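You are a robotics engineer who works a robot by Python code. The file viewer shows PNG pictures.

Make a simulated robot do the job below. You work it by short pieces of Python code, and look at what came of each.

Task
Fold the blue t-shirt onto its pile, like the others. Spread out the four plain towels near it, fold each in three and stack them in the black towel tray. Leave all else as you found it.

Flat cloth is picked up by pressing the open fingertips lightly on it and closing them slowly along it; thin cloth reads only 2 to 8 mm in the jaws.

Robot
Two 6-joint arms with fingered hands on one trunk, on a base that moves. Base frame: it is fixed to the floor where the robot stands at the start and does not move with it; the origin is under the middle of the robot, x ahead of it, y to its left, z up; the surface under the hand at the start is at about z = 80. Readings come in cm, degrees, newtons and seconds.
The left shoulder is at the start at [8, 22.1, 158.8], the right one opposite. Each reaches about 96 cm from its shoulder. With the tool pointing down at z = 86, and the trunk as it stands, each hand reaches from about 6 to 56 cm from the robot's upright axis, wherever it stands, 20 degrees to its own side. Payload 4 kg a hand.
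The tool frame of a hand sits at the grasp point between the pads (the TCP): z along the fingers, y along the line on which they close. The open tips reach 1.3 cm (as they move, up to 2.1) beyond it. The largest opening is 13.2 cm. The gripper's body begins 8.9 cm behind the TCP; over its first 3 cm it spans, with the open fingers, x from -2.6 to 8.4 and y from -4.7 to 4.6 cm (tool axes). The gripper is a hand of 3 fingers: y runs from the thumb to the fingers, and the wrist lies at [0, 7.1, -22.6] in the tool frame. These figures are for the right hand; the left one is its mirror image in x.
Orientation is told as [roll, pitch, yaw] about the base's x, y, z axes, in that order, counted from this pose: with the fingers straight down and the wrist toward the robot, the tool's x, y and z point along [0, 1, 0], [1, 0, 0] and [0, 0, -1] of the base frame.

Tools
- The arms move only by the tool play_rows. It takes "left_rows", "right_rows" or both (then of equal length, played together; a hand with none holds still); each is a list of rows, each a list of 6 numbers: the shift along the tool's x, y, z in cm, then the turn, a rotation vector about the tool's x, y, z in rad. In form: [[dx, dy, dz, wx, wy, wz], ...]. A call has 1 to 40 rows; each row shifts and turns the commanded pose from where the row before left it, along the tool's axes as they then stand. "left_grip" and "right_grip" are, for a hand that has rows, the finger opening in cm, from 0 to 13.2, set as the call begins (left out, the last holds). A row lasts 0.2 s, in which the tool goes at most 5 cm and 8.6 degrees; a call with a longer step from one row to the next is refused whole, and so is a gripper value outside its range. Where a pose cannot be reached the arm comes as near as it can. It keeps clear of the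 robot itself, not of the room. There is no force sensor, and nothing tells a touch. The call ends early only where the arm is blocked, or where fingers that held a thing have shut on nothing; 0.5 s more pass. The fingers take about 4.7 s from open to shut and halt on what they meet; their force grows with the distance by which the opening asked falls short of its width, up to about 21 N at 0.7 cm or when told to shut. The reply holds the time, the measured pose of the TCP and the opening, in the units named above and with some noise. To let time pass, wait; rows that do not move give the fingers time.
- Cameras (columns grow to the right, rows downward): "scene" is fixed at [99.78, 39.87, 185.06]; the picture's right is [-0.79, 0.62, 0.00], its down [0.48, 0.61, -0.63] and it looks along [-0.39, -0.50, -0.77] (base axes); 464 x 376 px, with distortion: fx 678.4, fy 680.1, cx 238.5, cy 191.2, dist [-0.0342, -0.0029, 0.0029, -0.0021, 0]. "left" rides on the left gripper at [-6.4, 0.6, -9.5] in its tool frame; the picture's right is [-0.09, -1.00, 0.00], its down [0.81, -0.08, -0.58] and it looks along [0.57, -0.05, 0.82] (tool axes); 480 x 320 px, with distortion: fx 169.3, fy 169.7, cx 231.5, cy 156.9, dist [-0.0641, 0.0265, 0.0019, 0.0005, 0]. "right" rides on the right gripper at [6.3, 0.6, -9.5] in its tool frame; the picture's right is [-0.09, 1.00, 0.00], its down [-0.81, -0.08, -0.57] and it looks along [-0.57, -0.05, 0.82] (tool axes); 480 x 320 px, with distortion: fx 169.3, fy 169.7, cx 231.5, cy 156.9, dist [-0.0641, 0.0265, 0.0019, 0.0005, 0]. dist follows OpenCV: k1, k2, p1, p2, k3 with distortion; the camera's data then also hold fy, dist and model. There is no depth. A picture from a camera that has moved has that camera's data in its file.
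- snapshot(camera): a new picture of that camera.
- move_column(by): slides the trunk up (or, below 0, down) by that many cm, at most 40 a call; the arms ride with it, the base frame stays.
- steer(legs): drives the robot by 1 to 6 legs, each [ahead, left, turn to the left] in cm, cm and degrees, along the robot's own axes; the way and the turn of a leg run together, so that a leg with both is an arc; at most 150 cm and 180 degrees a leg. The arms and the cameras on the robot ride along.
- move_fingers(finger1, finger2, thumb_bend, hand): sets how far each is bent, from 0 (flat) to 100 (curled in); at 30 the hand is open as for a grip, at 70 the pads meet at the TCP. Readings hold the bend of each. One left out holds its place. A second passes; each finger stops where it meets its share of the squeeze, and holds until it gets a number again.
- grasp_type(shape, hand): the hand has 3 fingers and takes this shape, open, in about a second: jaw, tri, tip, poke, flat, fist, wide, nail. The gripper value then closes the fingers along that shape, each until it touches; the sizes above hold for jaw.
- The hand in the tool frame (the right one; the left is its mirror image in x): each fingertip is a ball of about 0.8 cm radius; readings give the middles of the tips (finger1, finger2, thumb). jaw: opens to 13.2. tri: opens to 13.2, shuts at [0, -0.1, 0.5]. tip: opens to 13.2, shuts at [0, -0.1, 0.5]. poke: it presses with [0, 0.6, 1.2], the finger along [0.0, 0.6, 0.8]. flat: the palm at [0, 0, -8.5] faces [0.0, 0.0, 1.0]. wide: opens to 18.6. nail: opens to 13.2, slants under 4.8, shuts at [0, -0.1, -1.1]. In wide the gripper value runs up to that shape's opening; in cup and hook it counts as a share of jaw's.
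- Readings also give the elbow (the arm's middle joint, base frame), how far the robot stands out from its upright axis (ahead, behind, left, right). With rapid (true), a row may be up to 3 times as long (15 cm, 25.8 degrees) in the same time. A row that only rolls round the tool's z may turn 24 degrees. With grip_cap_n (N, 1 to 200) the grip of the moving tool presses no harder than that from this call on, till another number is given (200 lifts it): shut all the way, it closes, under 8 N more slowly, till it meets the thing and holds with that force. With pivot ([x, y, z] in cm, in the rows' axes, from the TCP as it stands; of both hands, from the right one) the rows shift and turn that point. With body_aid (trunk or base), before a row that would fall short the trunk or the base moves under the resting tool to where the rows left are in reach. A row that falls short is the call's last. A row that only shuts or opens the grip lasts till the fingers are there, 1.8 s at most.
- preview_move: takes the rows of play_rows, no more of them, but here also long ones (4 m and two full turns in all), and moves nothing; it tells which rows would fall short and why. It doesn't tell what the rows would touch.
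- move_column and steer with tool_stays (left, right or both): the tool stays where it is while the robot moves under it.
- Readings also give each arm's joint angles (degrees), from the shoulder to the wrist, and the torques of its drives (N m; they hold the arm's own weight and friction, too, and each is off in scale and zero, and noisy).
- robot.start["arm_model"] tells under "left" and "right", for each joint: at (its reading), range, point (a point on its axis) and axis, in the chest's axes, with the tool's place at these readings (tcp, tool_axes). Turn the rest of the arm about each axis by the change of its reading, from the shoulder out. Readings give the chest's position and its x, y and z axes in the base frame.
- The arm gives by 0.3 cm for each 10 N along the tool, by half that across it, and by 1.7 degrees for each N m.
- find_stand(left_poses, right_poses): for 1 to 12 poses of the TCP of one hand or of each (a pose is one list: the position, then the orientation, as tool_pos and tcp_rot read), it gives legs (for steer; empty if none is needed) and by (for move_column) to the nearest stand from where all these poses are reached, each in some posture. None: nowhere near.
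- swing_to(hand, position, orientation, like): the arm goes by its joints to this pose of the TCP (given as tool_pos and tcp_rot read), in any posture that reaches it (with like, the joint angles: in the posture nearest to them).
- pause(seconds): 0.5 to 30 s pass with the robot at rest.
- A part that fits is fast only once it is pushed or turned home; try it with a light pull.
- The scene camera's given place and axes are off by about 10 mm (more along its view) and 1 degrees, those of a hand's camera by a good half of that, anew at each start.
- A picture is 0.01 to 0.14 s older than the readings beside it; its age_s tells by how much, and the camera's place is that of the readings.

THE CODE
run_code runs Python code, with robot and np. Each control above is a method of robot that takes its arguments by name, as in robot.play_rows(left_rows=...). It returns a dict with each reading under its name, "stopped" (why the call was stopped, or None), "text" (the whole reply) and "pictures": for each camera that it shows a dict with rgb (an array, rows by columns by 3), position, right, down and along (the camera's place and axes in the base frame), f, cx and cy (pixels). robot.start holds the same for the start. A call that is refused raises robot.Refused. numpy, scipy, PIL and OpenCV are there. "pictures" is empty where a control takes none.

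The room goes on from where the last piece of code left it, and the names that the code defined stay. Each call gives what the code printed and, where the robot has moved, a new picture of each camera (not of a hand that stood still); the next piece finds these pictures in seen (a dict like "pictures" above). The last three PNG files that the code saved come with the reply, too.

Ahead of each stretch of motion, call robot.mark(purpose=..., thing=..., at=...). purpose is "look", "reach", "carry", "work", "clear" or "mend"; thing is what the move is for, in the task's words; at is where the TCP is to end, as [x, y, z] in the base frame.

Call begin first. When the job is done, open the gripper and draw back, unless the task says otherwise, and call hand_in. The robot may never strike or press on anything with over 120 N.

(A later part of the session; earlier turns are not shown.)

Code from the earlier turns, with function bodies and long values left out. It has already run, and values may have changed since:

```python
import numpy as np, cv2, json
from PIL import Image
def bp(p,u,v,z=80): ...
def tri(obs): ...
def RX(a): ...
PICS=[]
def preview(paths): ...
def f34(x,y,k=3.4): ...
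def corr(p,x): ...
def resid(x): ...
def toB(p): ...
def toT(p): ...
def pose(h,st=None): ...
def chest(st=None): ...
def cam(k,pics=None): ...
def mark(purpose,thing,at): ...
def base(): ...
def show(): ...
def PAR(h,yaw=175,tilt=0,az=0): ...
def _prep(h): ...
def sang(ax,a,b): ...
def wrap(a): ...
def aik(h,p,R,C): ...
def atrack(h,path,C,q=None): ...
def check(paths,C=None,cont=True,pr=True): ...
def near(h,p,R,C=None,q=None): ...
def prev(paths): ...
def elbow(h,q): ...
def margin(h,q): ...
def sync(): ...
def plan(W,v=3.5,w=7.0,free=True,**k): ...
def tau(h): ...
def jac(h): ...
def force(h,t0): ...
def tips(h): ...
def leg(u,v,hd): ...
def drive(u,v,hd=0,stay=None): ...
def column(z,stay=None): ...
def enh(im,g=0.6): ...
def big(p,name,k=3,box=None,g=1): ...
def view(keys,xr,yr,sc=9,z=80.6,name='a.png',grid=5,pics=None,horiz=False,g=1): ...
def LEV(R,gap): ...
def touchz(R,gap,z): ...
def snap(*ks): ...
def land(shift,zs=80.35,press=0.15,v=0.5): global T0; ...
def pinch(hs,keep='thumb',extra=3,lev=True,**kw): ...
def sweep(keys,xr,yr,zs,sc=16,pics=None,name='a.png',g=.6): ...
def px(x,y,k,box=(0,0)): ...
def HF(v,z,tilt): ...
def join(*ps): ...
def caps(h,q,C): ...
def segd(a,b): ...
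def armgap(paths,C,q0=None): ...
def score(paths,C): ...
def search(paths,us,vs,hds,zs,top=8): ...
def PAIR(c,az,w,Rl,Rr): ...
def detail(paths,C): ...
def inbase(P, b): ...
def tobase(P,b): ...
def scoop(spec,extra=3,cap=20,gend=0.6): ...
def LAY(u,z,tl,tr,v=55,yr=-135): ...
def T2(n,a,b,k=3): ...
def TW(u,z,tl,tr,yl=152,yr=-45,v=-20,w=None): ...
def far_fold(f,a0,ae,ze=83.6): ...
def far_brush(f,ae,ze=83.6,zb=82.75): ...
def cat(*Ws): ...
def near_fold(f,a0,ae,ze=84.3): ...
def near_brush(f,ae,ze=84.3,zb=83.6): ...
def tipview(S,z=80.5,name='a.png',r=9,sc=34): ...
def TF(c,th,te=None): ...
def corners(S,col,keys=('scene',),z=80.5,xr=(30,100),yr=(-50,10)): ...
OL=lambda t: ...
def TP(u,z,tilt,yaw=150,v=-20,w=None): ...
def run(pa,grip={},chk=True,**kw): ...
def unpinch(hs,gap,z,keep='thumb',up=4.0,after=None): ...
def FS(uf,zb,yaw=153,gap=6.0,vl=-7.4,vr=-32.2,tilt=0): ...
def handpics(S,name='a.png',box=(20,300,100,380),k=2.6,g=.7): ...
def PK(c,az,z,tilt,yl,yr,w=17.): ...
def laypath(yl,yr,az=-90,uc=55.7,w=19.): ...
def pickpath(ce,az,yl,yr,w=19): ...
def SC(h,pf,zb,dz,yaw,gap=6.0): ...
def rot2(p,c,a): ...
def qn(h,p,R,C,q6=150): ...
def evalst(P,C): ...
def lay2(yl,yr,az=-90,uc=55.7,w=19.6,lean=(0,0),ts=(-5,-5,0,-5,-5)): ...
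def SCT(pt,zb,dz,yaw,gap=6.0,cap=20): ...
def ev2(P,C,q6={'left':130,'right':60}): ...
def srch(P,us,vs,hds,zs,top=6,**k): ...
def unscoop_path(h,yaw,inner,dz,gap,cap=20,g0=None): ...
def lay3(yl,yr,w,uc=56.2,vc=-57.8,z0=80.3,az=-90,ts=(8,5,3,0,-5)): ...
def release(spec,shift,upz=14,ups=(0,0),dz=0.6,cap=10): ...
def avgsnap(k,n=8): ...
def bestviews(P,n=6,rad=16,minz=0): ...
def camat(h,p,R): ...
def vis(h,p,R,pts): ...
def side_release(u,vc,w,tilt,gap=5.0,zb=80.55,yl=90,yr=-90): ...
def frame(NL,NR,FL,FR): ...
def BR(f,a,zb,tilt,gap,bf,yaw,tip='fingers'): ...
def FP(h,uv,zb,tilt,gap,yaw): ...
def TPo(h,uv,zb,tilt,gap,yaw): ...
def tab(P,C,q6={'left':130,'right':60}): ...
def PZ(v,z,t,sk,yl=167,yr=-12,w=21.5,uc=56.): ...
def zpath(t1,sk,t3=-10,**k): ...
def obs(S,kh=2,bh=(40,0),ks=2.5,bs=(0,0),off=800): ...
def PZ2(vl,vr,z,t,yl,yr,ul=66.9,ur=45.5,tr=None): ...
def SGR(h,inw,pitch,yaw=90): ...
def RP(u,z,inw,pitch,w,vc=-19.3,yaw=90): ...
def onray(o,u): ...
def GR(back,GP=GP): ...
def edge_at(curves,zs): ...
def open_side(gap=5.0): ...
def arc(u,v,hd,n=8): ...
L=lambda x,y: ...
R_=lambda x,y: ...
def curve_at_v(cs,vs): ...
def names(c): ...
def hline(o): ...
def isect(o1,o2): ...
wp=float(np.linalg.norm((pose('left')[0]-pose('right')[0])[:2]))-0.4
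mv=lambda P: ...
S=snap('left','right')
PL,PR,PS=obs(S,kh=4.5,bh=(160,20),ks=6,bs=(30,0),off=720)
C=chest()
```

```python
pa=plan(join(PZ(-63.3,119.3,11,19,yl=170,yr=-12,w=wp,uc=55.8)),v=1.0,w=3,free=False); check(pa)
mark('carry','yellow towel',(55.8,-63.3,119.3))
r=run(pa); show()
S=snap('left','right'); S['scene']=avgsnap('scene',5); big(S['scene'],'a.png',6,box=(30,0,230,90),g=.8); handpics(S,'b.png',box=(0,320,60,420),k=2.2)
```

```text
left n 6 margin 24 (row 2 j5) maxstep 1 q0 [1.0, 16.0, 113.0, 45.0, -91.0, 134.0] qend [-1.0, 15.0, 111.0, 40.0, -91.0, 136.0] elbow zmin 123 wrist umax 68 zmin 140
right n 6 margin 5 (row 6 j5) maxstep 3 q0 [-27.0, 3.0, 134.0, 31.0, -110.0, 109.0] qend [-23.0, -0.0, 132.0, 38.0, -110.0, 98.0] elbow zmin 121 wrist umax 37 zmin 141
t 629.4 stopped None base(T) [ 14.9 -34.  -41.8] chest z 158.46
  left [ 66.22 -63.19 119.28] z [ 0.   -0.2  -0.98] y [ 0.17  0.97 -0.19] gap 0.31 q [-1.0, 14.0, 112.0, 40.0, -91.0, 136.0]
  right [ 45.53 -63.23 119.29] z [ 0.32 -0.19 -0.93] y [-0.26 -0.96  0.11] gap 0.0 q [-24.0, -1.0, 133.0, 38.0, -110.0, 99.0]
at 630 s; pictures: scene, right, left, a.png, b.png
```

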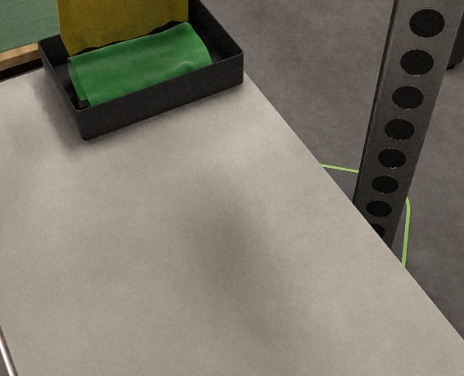

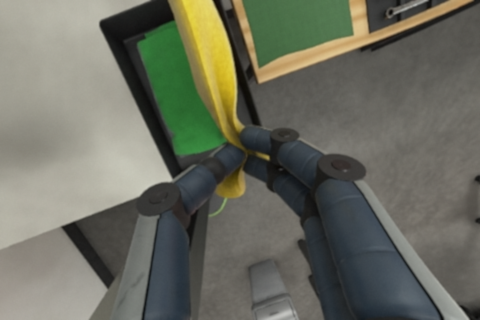

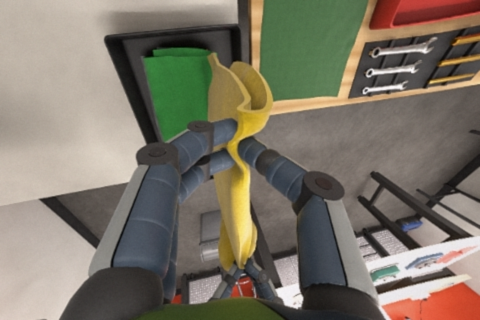

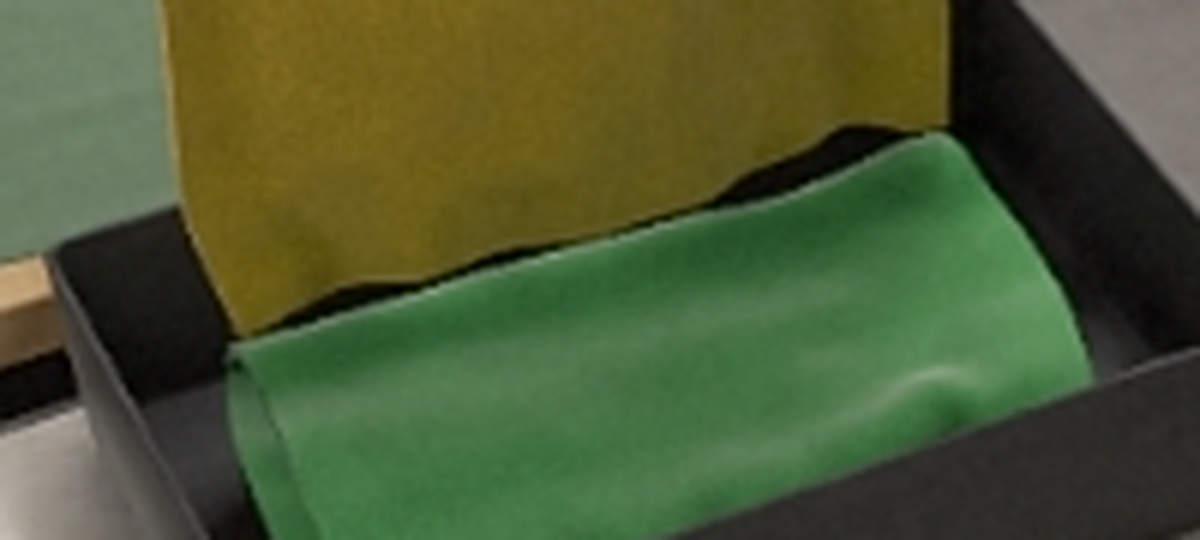

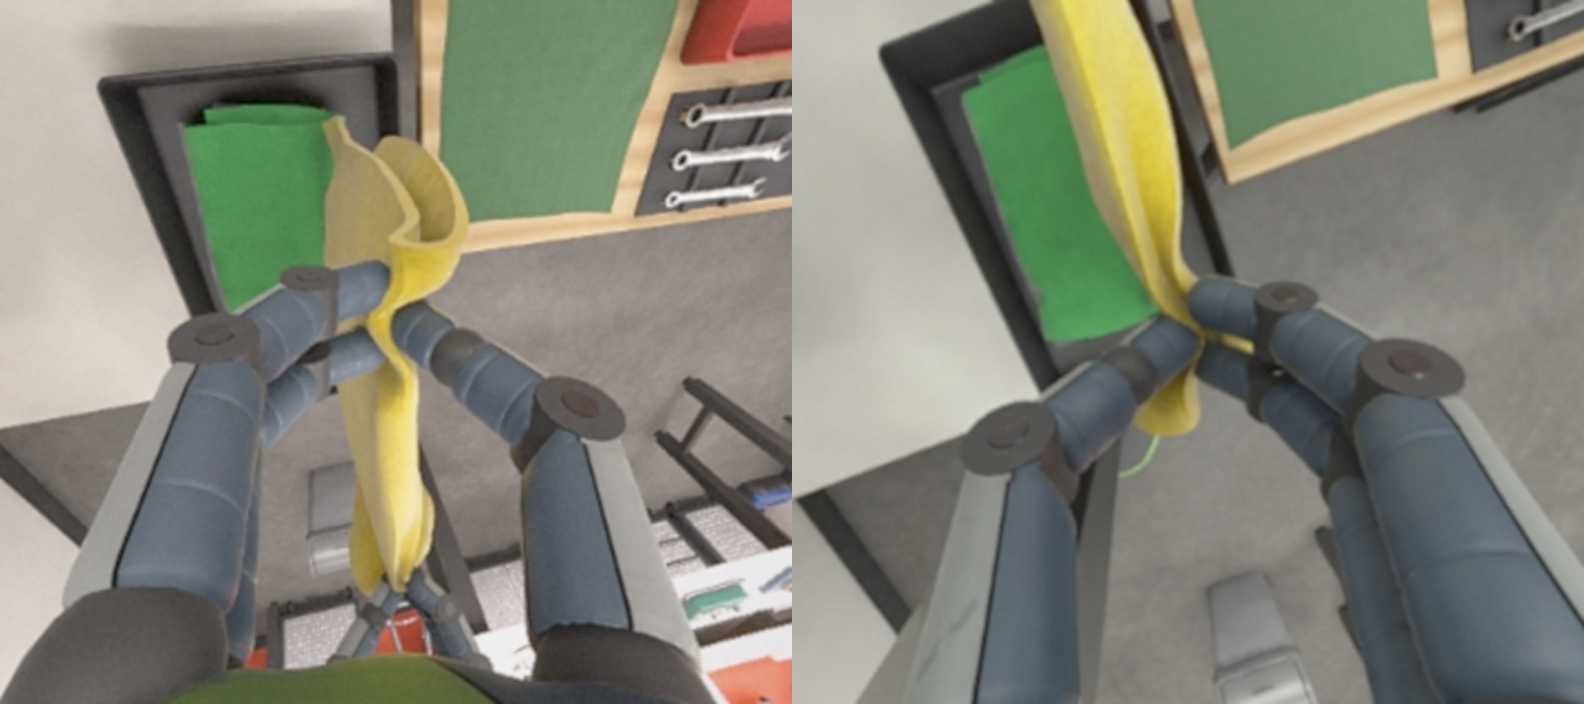

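```python
W=join(*[PZ(v,z,t,s,yl=169,yr=y,w=wp,uc=u) for v,z,t,s,y,u in [(-63.2,118.3,10,18,-12,55.8),(-60.8,116.0,8,14,-12,55.9),(-57.7,112.9,4,9,-12,56.0),(-52.7,106.9,-4,3,-12,56.1),(-49.3,101.9,-15,0,-11,56.1)]])
pa=plan(W,v=1.6,free=False); check(pa); print(armgap(pa,chest()))
mark('work','yellow towel',(56.1,-49.3,101.9))
r=run(pa); show()
S=snap('left','right'); S['scene']=avgsnap('scene',6); big(S['scene'],'a.png',7,box=(50,0,240,130),g=.7); handpics(S,'b.png',box=(0,320,60,460),k=2)
view(['left','right'],(34,78),(-72,-42),sc=16,z=87,pics=S,name='c.png',horiz=True)
```

```text
left n 17 margin 22 (row 14 j5) maxstep 2 q0 [-1.0, 15.0, 111.0, 40.0, -91.0, 136.0] qend [3.0, 5.0, 98.0, 23.0, -93.0, 122.0] elbow zmin 121 wrist umax 68 zmin 125
right n 17 margin 5 (row 0 j5) maxstep 3 q0 [-23.0, -0.0, 132.0, 38.0, -110.0, 98.0] qend [-32.0, 0.0, 97.0, 55.0, -95.0, 99.0] elbow zmin 121 wrist umax 44 zmin 122
7.830637048125004
t 633.6 stopped None base(T) [ 14.9 -34.  -41.8] chest z 158.46
  left [ 66.52 -49.23 101.93] z [-0.    0.26 -0.97] y [0.19 0.95 0.25] gap 0.26 q [3.0, 4.0, 99.0, 24.0, -93.0, 122.0]
  right [ 45.89 -49.24 101.92] z [ 0.    0.25 -0.97] y [-0.19 -0.95 -0.25] gap 0.0 q [-33.0, 0.0, 98.0, 55.0, -94.0, 100.0]
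at 634 s; pictures: scene, right, left, a.png, b.png, c.png
```

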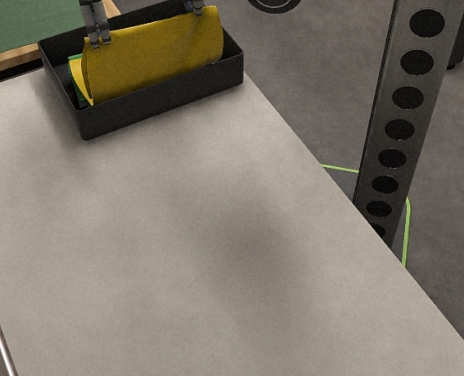

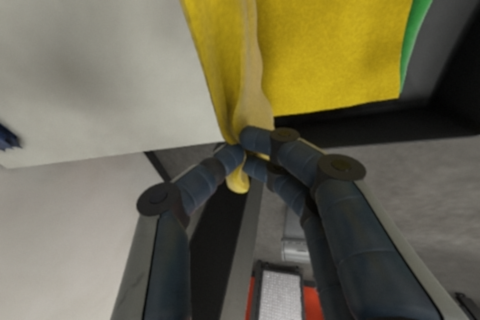

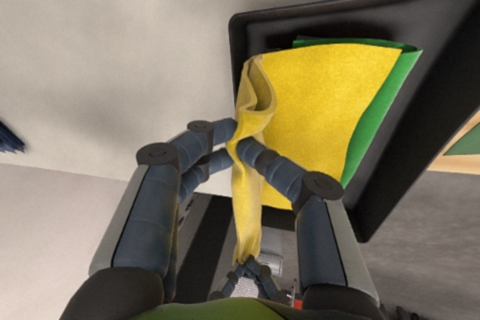

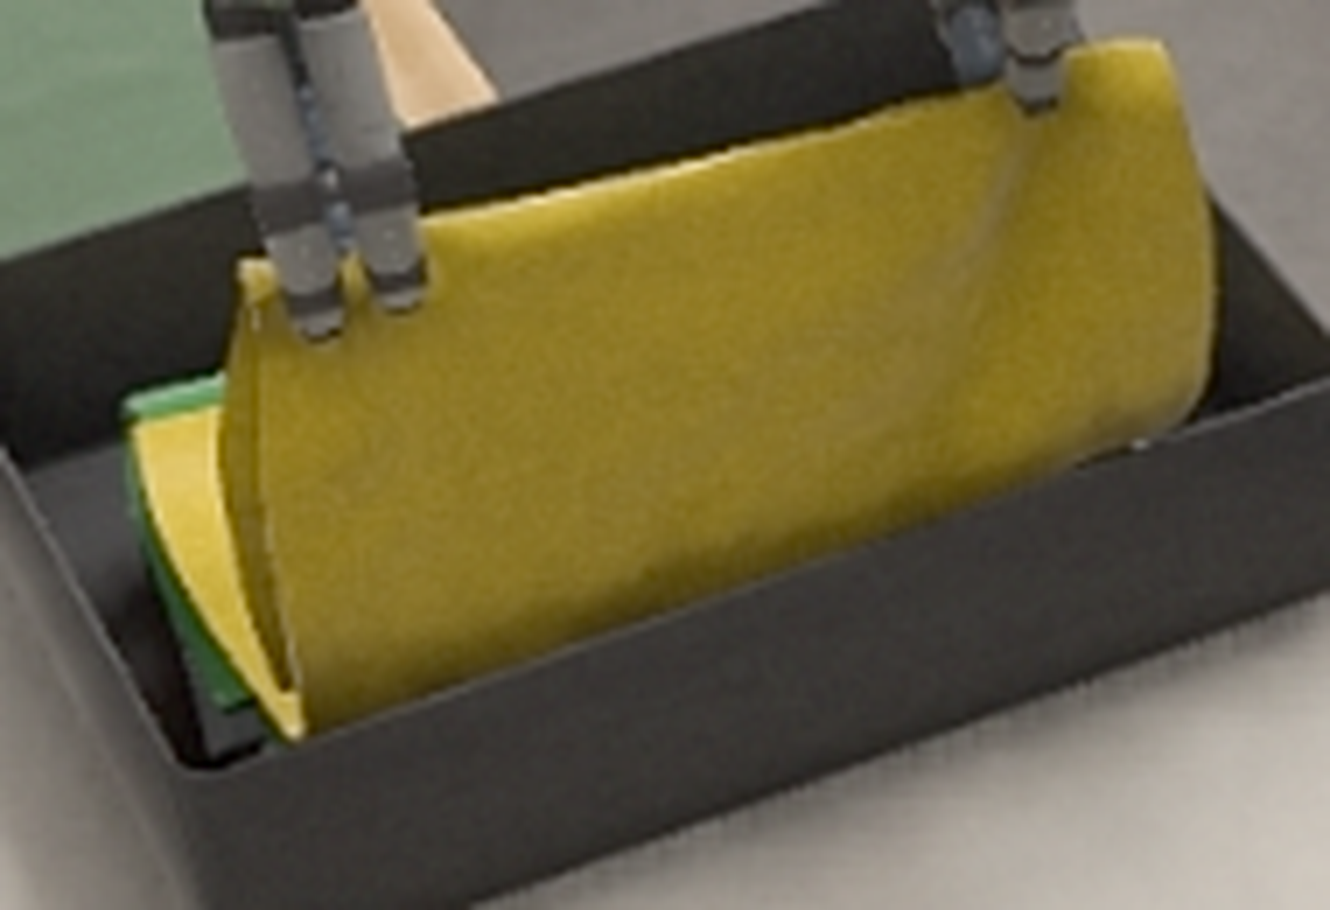

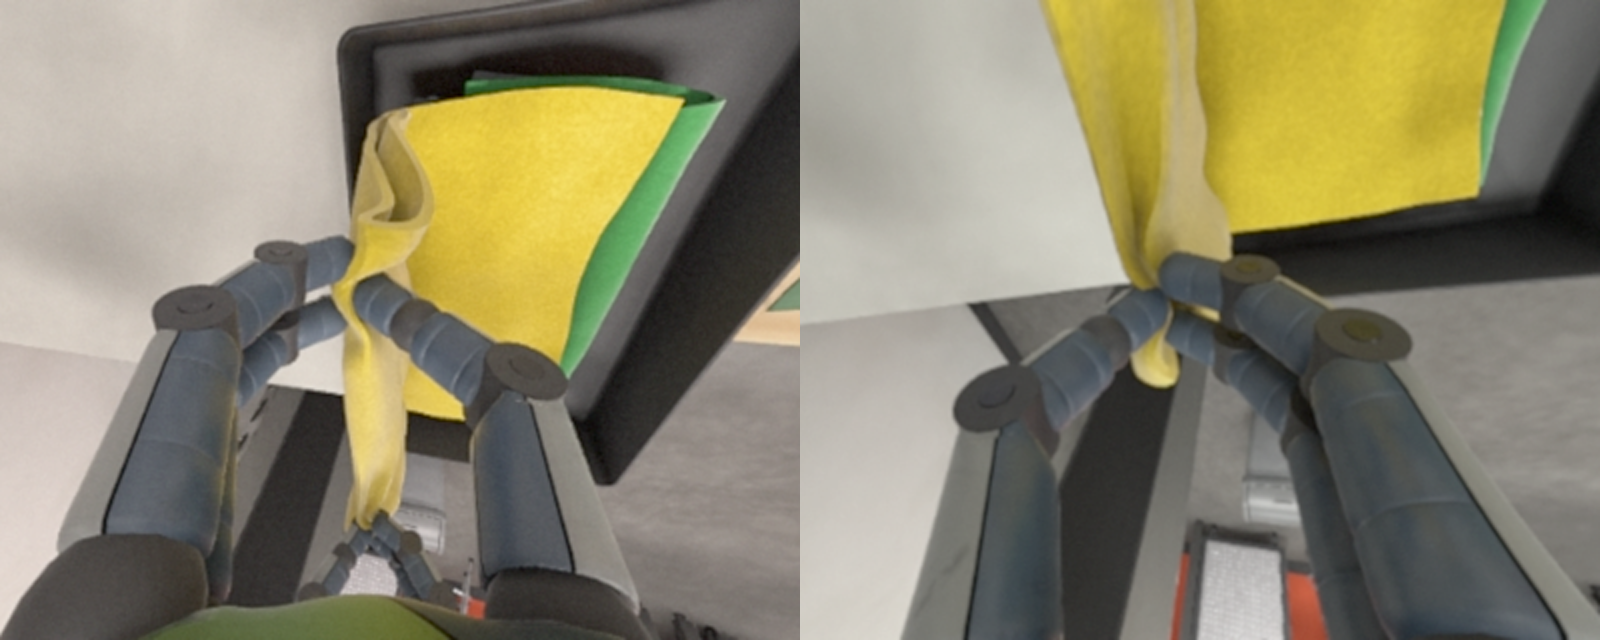

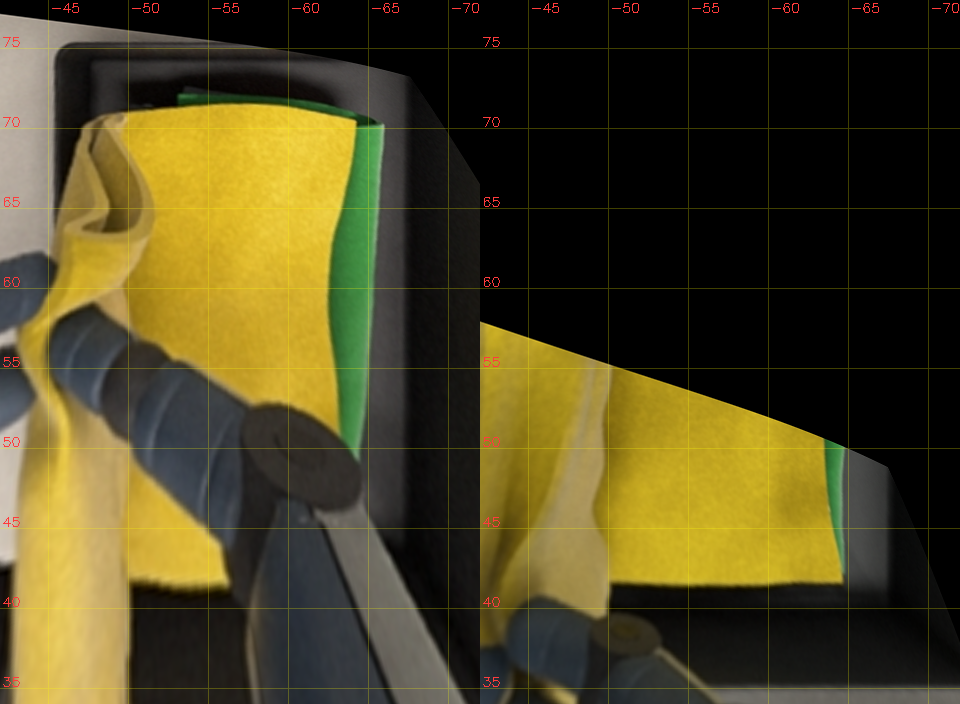

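```python
PL,PR,PS=obs(S,kh=2,bh=(60,0),ks=7,bs=(50,0),off=800)
sc_=tri([PL(400,113),PS(283,688)]); print('short corner',sc_)
ul,ur=66.5,45.7
P2=[PZ2(-49.4,-49.4,100.6,-20,180,-10,ul,45.75,-15),PZ2(-51.2,-51.1,99.8,-20,184,-9,ul,ur),PZ2(-54.4,-54.2,98.8,-22,185,-8,ul,ur),PZ2(-58.1,-57.8,96.3,-24,184,-7,ul,ur)]
pa=plan(join(*P2),v=1.4,free=False); check(pa); print(armgap(pa,chest()))
if 86.8<sc_[0][2]<89.3:
    mark('work','yellow towel',(56.1,-58,96.3))
    r=run(pa); show()
    S=snap('left','right'); S['scene']=avgsnap('scene',6); big(S['scene'],'a.png',7,box=(50,0,240,130),g=.7); handpics(S,'b.png',box=(0,320,60,420),k=2.2)
```

```text
short corner (array([ 70.84013759, -49.38259764,  88.045689  ]), [array([ 0. , -0.3]), array([ 0.2, -0.1])])
left n 11 margin 22 (row 0 j5) maxstep 5 q0 [3.0, 5.0, 98.0, 23.0, -93.0, 122.0] qend [-10.0, 17.0, 73.0, 8.0, -76.0, 144.0] elbow zmin 121 wrist umax 68 zmin 120
right n 11 margin 10 (row 11 j5) maxstep 4 q0 [-32.0, 0.0, 97.0, 55.0, -95.0, 99.0] qend [-17.0, 8.0, 76.0, 61.0, -105.0, 78.0] elbow zmin 121 wrist umax 45 zmin 114
7.761561407298139
t 636.7 stopped None base(T) [ 14.9 -34.  -41.8] chest z 158.46
  left [ 66.55 -58.06  96.3 ] z [-0.    0.4  -0.92] y [-0.07  0.91  0.4 ] gap 0.26 q [-10.0, 16.0, 74.0, 8.0, -76.0, 144.0]
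  right [ 45.81 -57.79  96.28] z [-0.    0.41 -0.91] y [-0.13 -0.91 -0.4 ] gap 0.0 q [-17.0, 7.0, 76.0, 61.0, -104.0, 79.0]
at 637 s; pictures: scene, right, left, a.png, b.png
```

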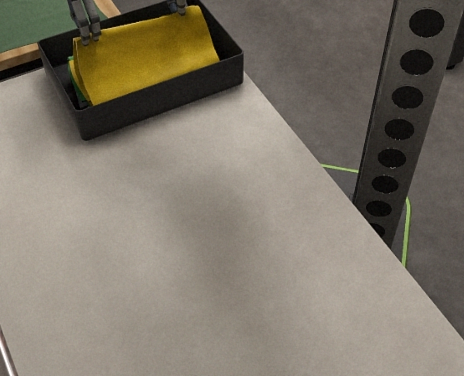

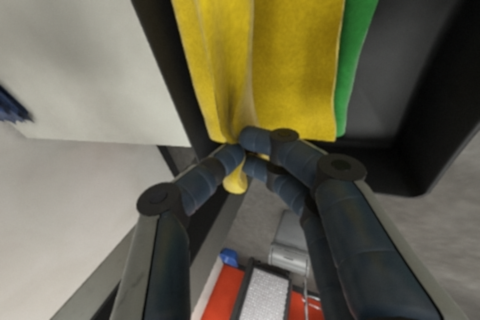

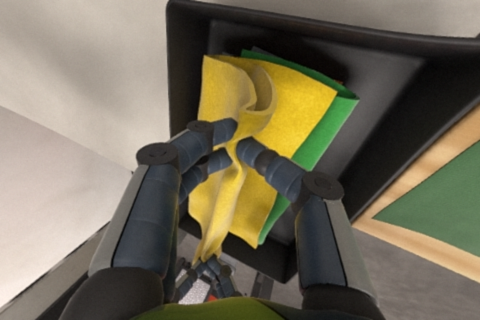

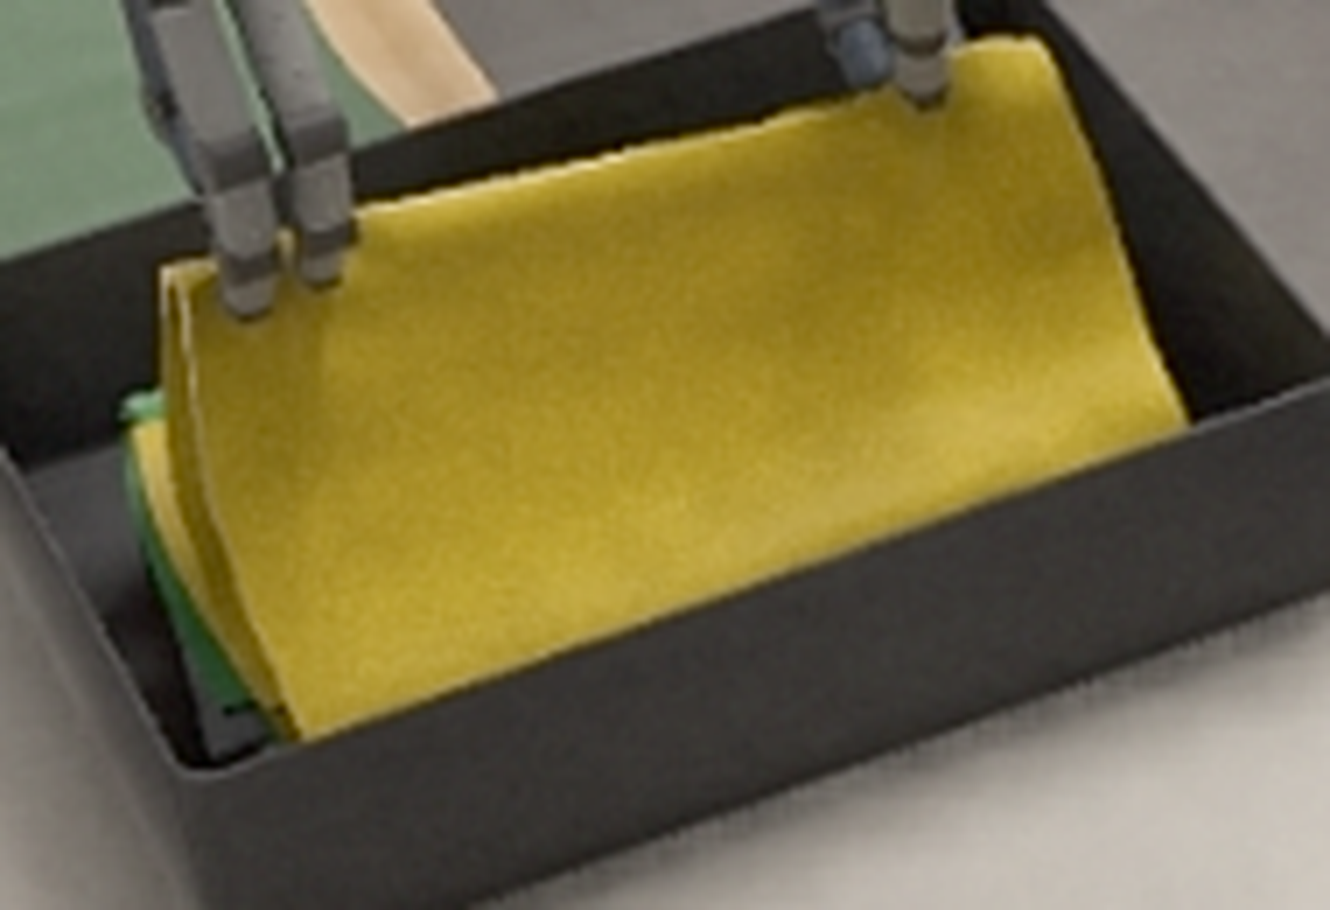

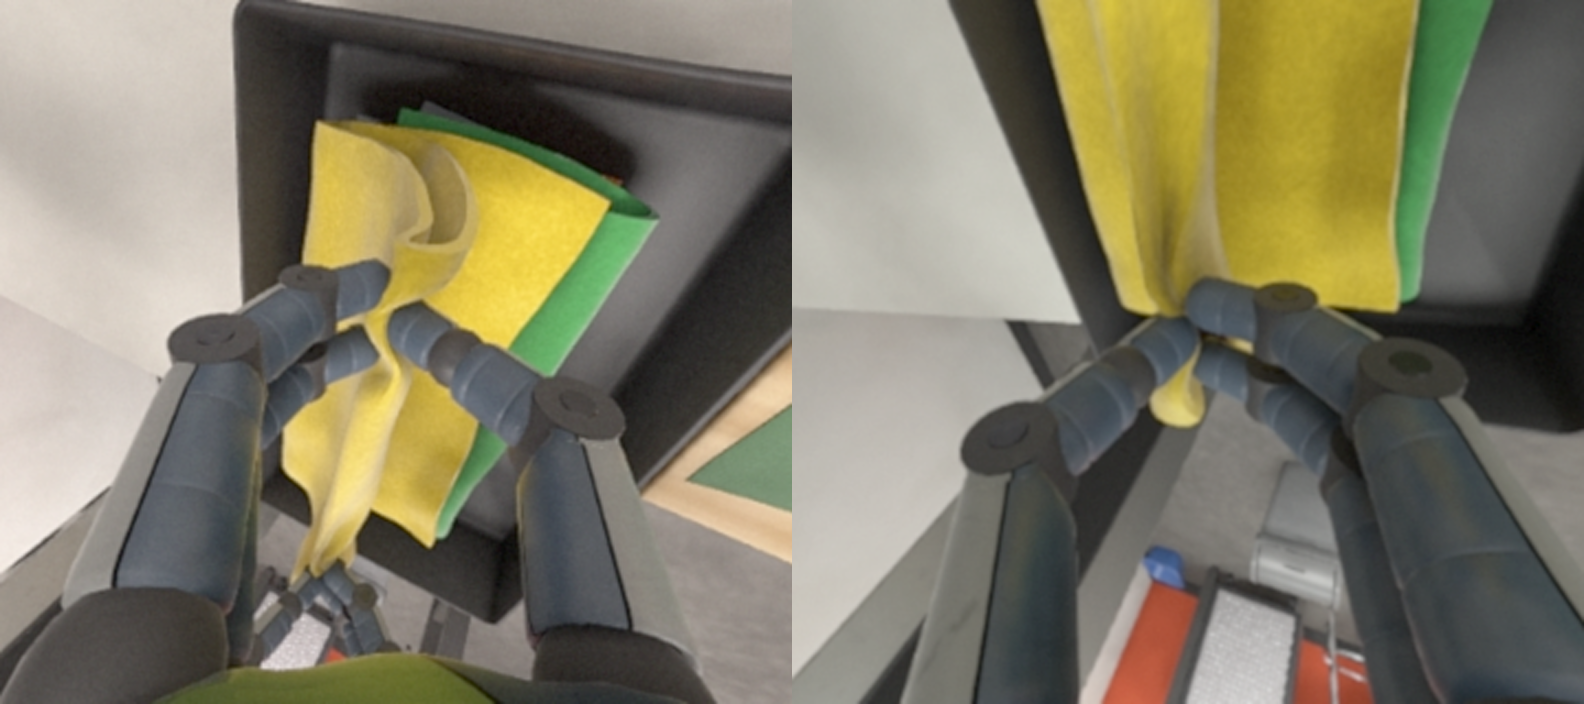

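```python
PL,PR,PS=obs(S,kh=2.2,bh=(60,0),ks=7,bs=(50,0),off=792)
print('near fold',tri([PL(283,468),PR(1122,303)]),'near hem corner',tri([PL(432,547),PR(1398,311)]),'far fold',bp(*PL(316,122),z=86.6).round(1))
P2=[PZ2(-61.1,-60.8,93.2,-24,182,-6,ul,ur),PZ2(-63.0,-62.6,89.9,-22,180,-6,66.55,45.65)]
pa=plan(join(*P2),v=1.2,free=False); check(pa)
mark('work','yellow towel',(56.1,-62.8,89.9))
r=run(pa); show()
S=snap('left','right'); S['scene']=avgsnap('scene',6); big(S['scene'],'a.png',7,box=(50,0,240,130),g=.7); handpics(S,'b.png',box=(0,320,60,420),k=2.2)
```

```text
near fold (array([ 41.78952681, -48.72222693,  87.6928756 ]), [array([ 0.4, -0.1]), array([-0.6,  0.3])]) near hem corner (array([ 42.10642077, -63.98740088,  88.1215685 ]), [array([0.5, 0.3]), array([-1.1, -0. ])]) far fold [ 70.7 -49.2  86.6]
left n 9 margin 28 (row 0 j6) maxstep 4 q0 [-10.0, 17.0, 73.0, 8.0, -76.0, 144.0] qend [-12.0, 27.0, 47.0, 12.0, -59.0, 139.0] elbow zmin 124 wrist umax 67 zmin 113
right n 9 margin 10 (row 3 j5) maxstep 3 q0 [-17.0, 8.0, 76.0, 61.0, -104.0, 78.0] qend [-12.0, 15.0, 56.0, 55.0, -101.0, 63.0] elbow zmin 122 wrist umax 45 zmin 108
t 639.1 stopped None base(T) [ 14.9 -34.  -41.8] chest z 158.46
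  left [ 66.56 -62.91  89.91] z [-0.    0.37 -0.93] y [-0.    0.93  0.37] gap 0.26 q [-12.0, 26.0, 48.0, 12.0, -60.0, 139.0]
  right [ 45.76 -62.54  89.91] z [ 0.    0.37 -0.93] y [-0.1  -0.92 -0.37] gap 0.0 q [-12.0, 14.0, 57.0, 55.0, -101.0, 63.0]
at 639 s; pictures: scene, right, left, a.png, b.png
```

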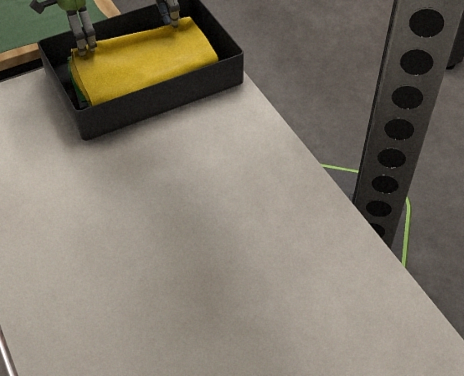

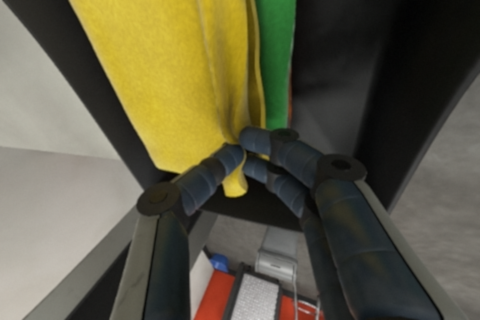

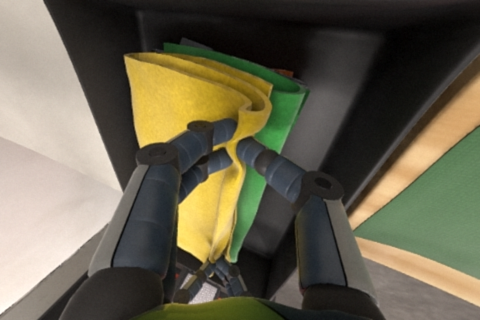

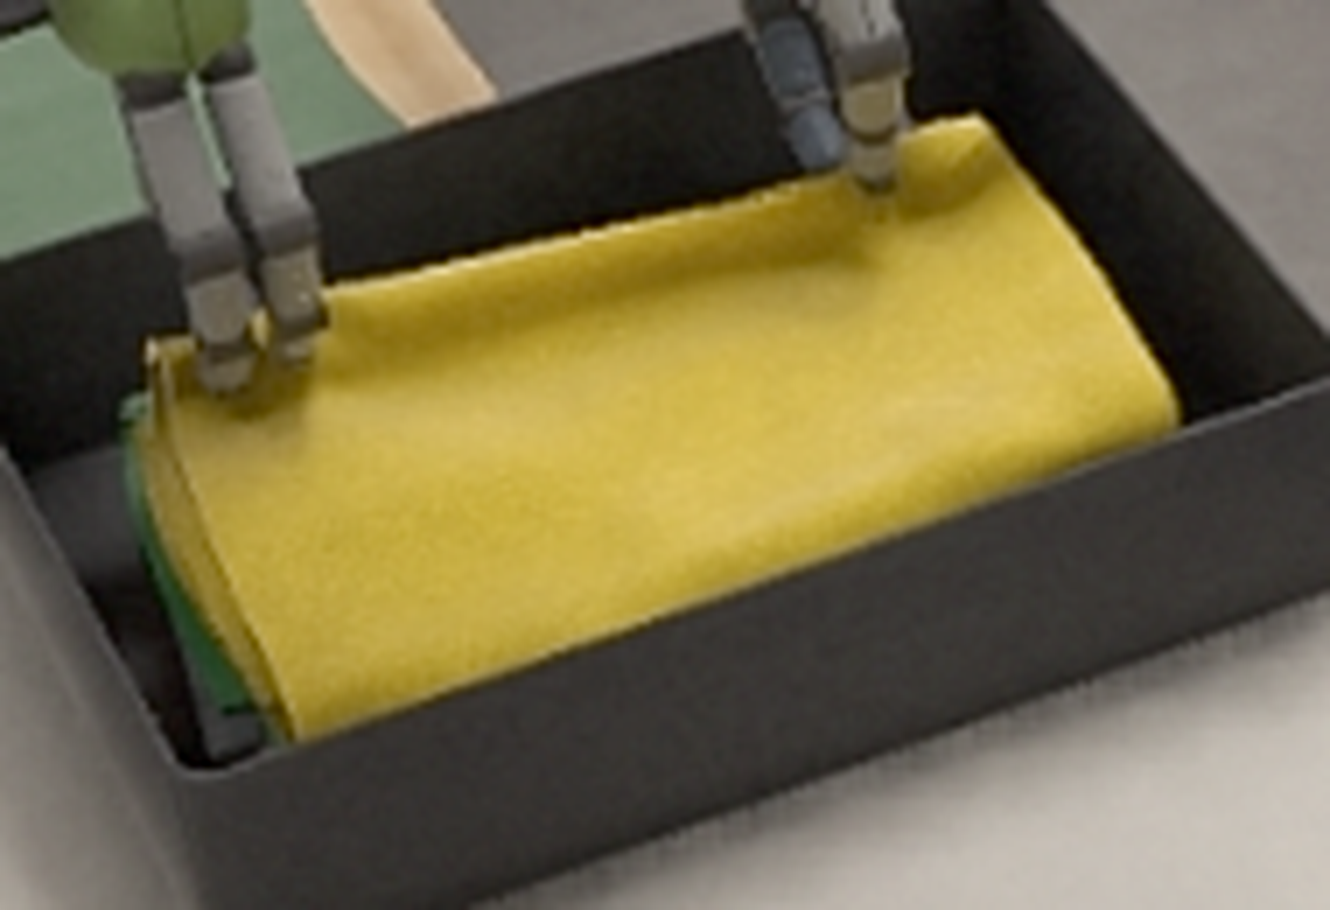

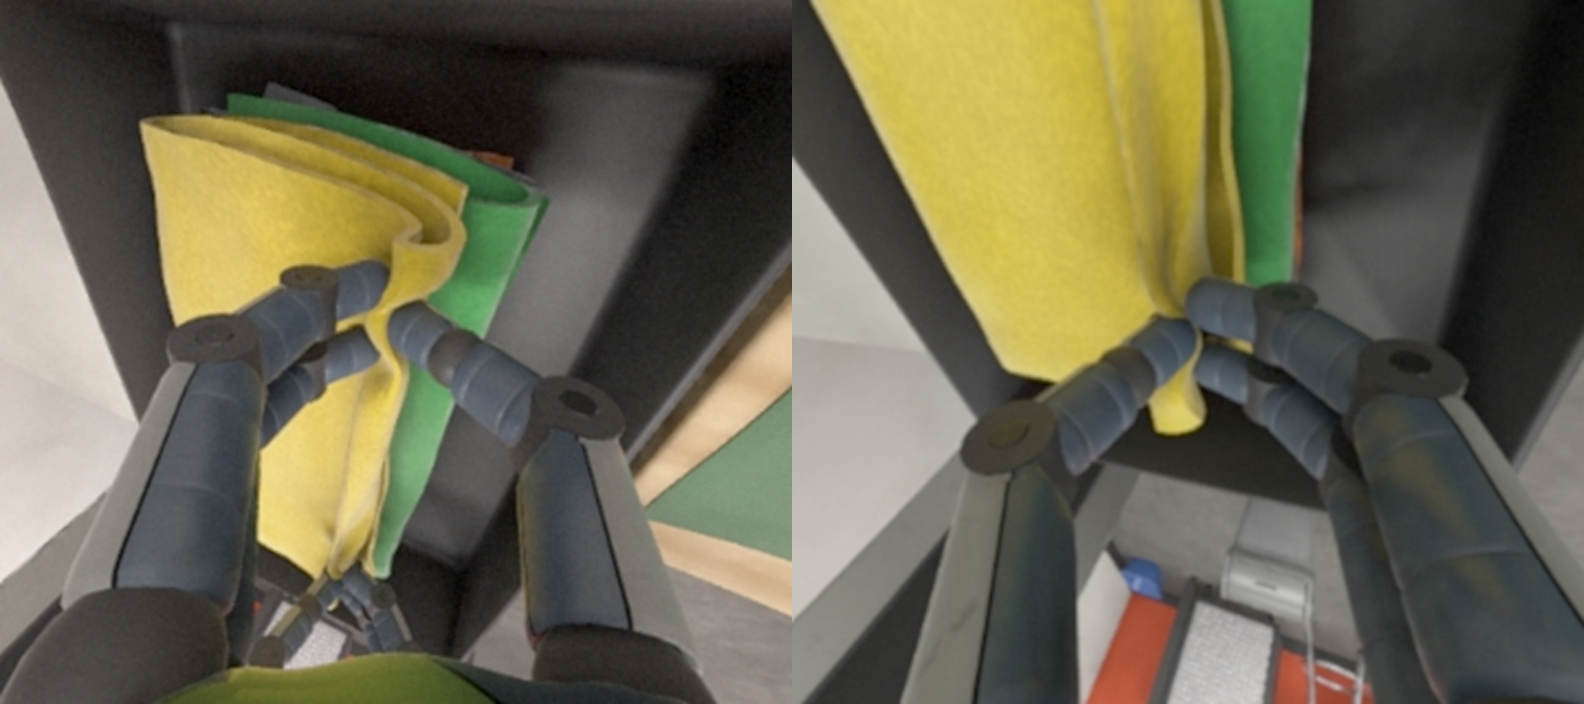

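```python
print(tips('left').round(1),tips('right').round(1))
pa=release({'left':(88,'fingers',3.8,88.6),'right':(-98,'thumb',3.8,88.8)},{'left':(0.3,-0.3),'right':(-0.2,-0.2)},upz=13,ups=(0,5),dz=0.7,cap=14)
check(pa)
mark('clear','yellow towel',(56,-59.5,102.6))
r=run(pa,{'left':3.8,'right':3.8}); show()
S=snap('left','right'); S['scene']=avgsnap('scene',6); big(S['scene'],'a.png',7,box=(50,0,240,130),g=.7); handpics(S,'b.png',box=(0,320,60,420),k=2.2)
view(['left','right'],(34,78),(-72,-42),sc=16,z=88.5,pics=S,name='c.png',horiz=True)
```

```text
[[ 67.8 -62.1  89.6]
 [ 65.3 -62.2  89.9]
 [ 66.6 -63.6  89.4]] [[ 46.9 -62.9  89.3]
 [ 44.5 -62.7  89.4]
 [ 45.9 -61.6  89.8]]
left n 15 margin 29 (row 0 j3) maxstep 8 q0 [-12.0, 27.0, 47.0, 12.0, -59.0, 139.0] qend [-5.0, 11.0, 91.0, 23.0, -79.0, 135.0] elbow zmin 122 wrist umax 67 zmin 113
right n 15 margin 8 (row 15 j5) maxstep 7 q0 [-12.0, 15.0, 56.0, 55.0, -101.0, 63.0] qend [-21.0, 3.0, 99.0, 49.0, -107.0, 90.0] elbow zmin 121 wrist umax 45 zmin 108
t 642.6 stopped None base(T) [ 14.9 -34.  -41.8] chest z 158.46
  left [ 66.85 -59.89 102.6 ] z [ 0.    0.13 -0.99] y [0.03 0.99 0.13] gap 3.84 q [-5.0, 11.0, 91.0, 23.0, -79.0, 135.0]
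  right [ 45.21 -59.52 102.74] z [ 0.02  0.12 -0.99] y [-0.14 -0.98 -0.12] gap 3.89 q [-22.0, 2.0, 99.0, 48.0, -106.0, 91.0]
at 643 s; pictures: scene, right, left, a.png, b.png, c.png
```

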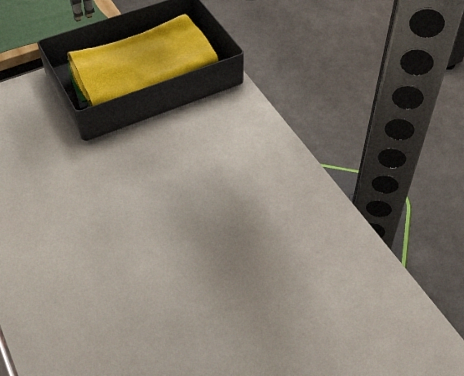

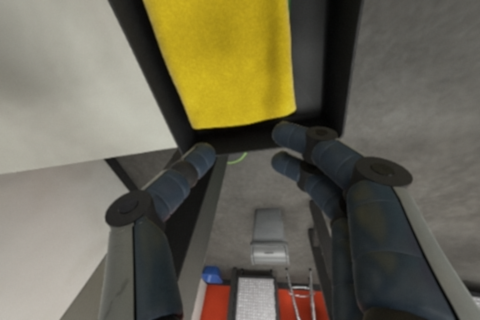

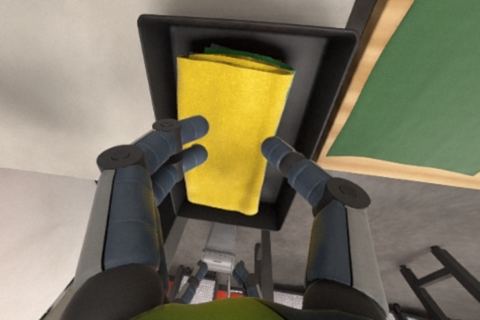

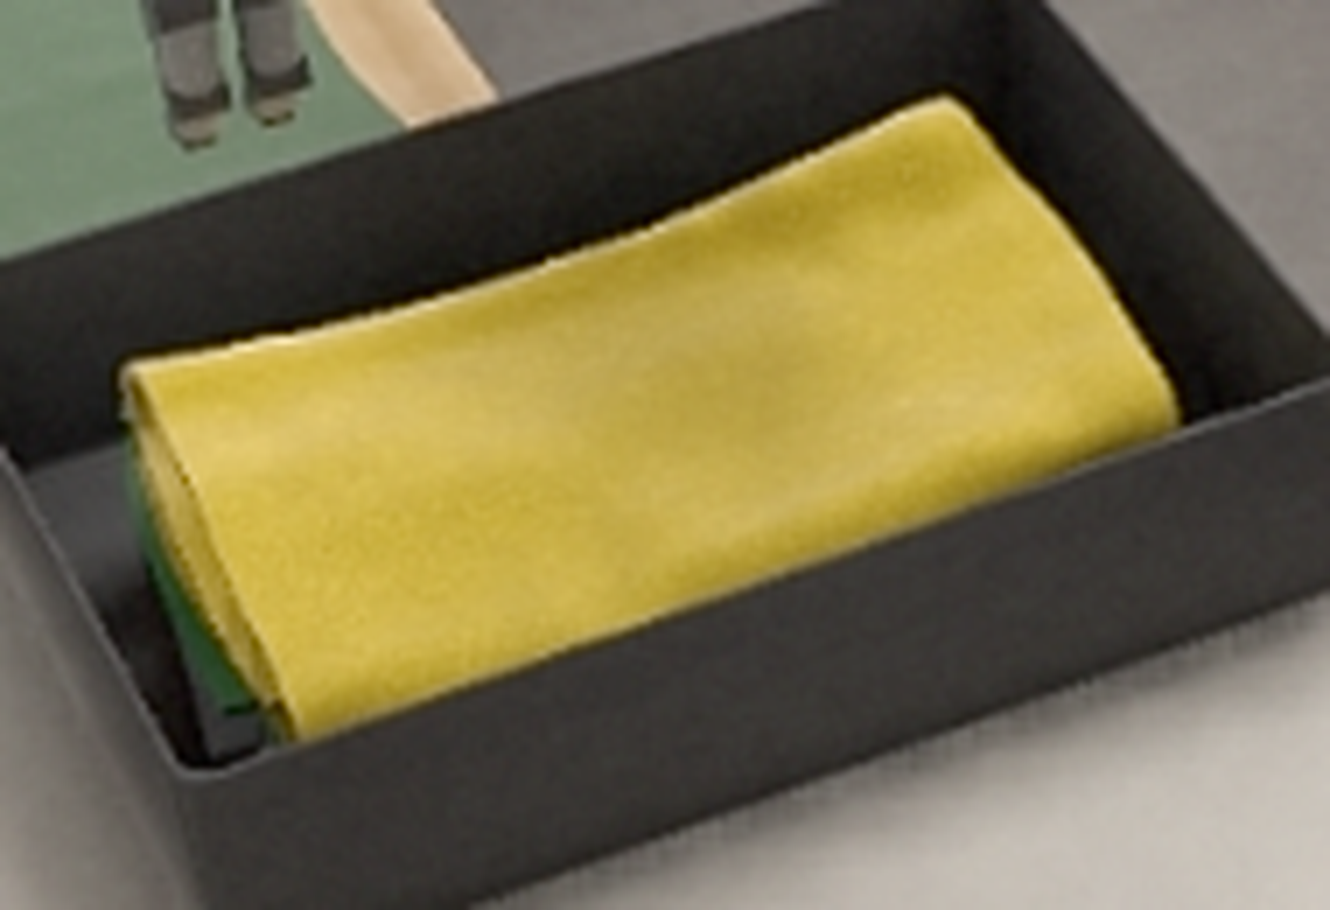

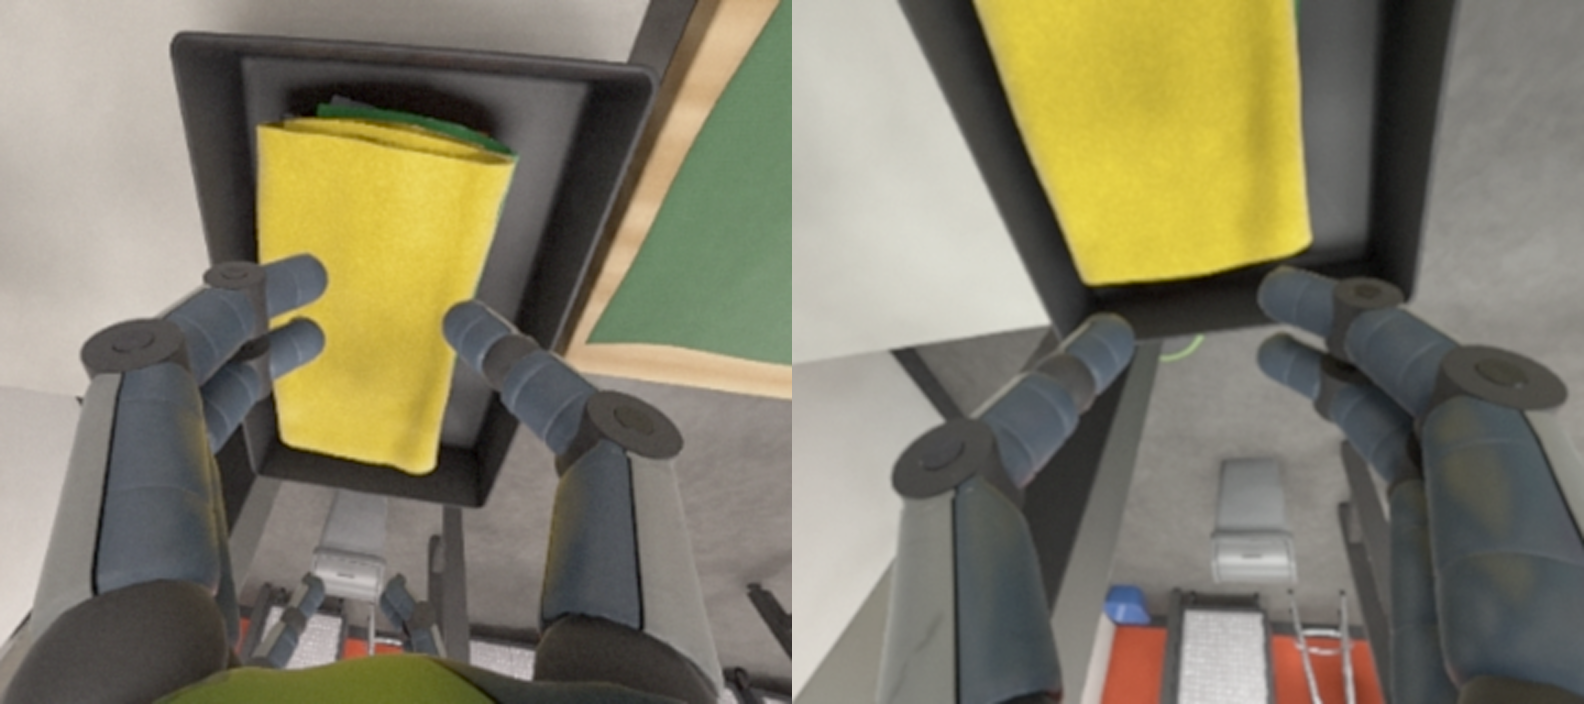

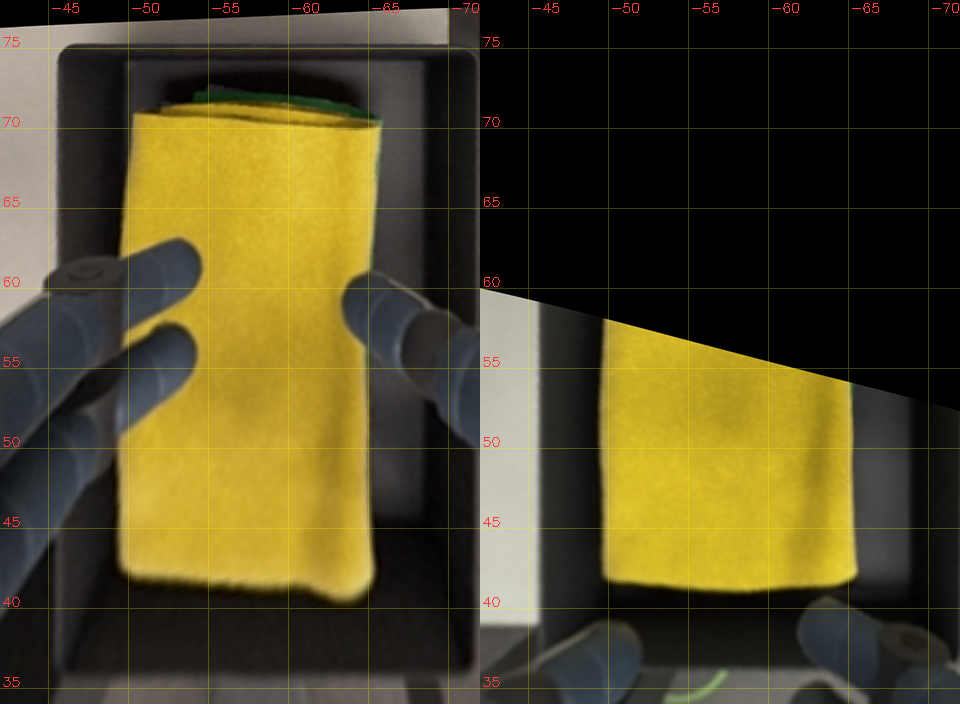

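```python
s0=robot.start['pictures']
a=enh(s0['scene']['rgb'],.8); b=enh(S['scene']['rgb'],.8)
Image.fromarray(np.hstack([a,b])).resize((464*2*2-200,int(376*(464*4-200)/928)),Image.LANCZOS).save('a.png')
Image.fromarray(np.hstack([enh(s0[k]['rgb'],.8) for k in ('left','right')])).resize((1632,544),Image.LANCZOS).save('b.png')
PL,PR,PS=obs(S,kh=2.2,bh=(60,0),ks=7,bs=(50,0),off=792)
print('near fold',tri([PL(284,442),PR(1088,283)]),'near loop',tri([PL(428,473),PR(1303,250),PS(945,95)]),'far loop',tri([PL(508,163),PS(130,370)]))
print(len(PICS))
```

```text
near fold (array([ 41.50082496, -49.51919621,  87.76776746]), [array([ 0.5, -0.1]), array([-0.7,  0.3])]) near loop (array([ 41.84820884, -64.81014886,  89.06108948]), [array([ 0.3, -0.7]), array([-1. ,  0.1]), array([ 0.3, -0.9])]) far loop (array([ 70.02773303, -65.50146683,  87.92238341]), [array([-0. ,  0.1]), array([-0., -0.])])
169
at 643 s; pictures: a.png, b.png
```

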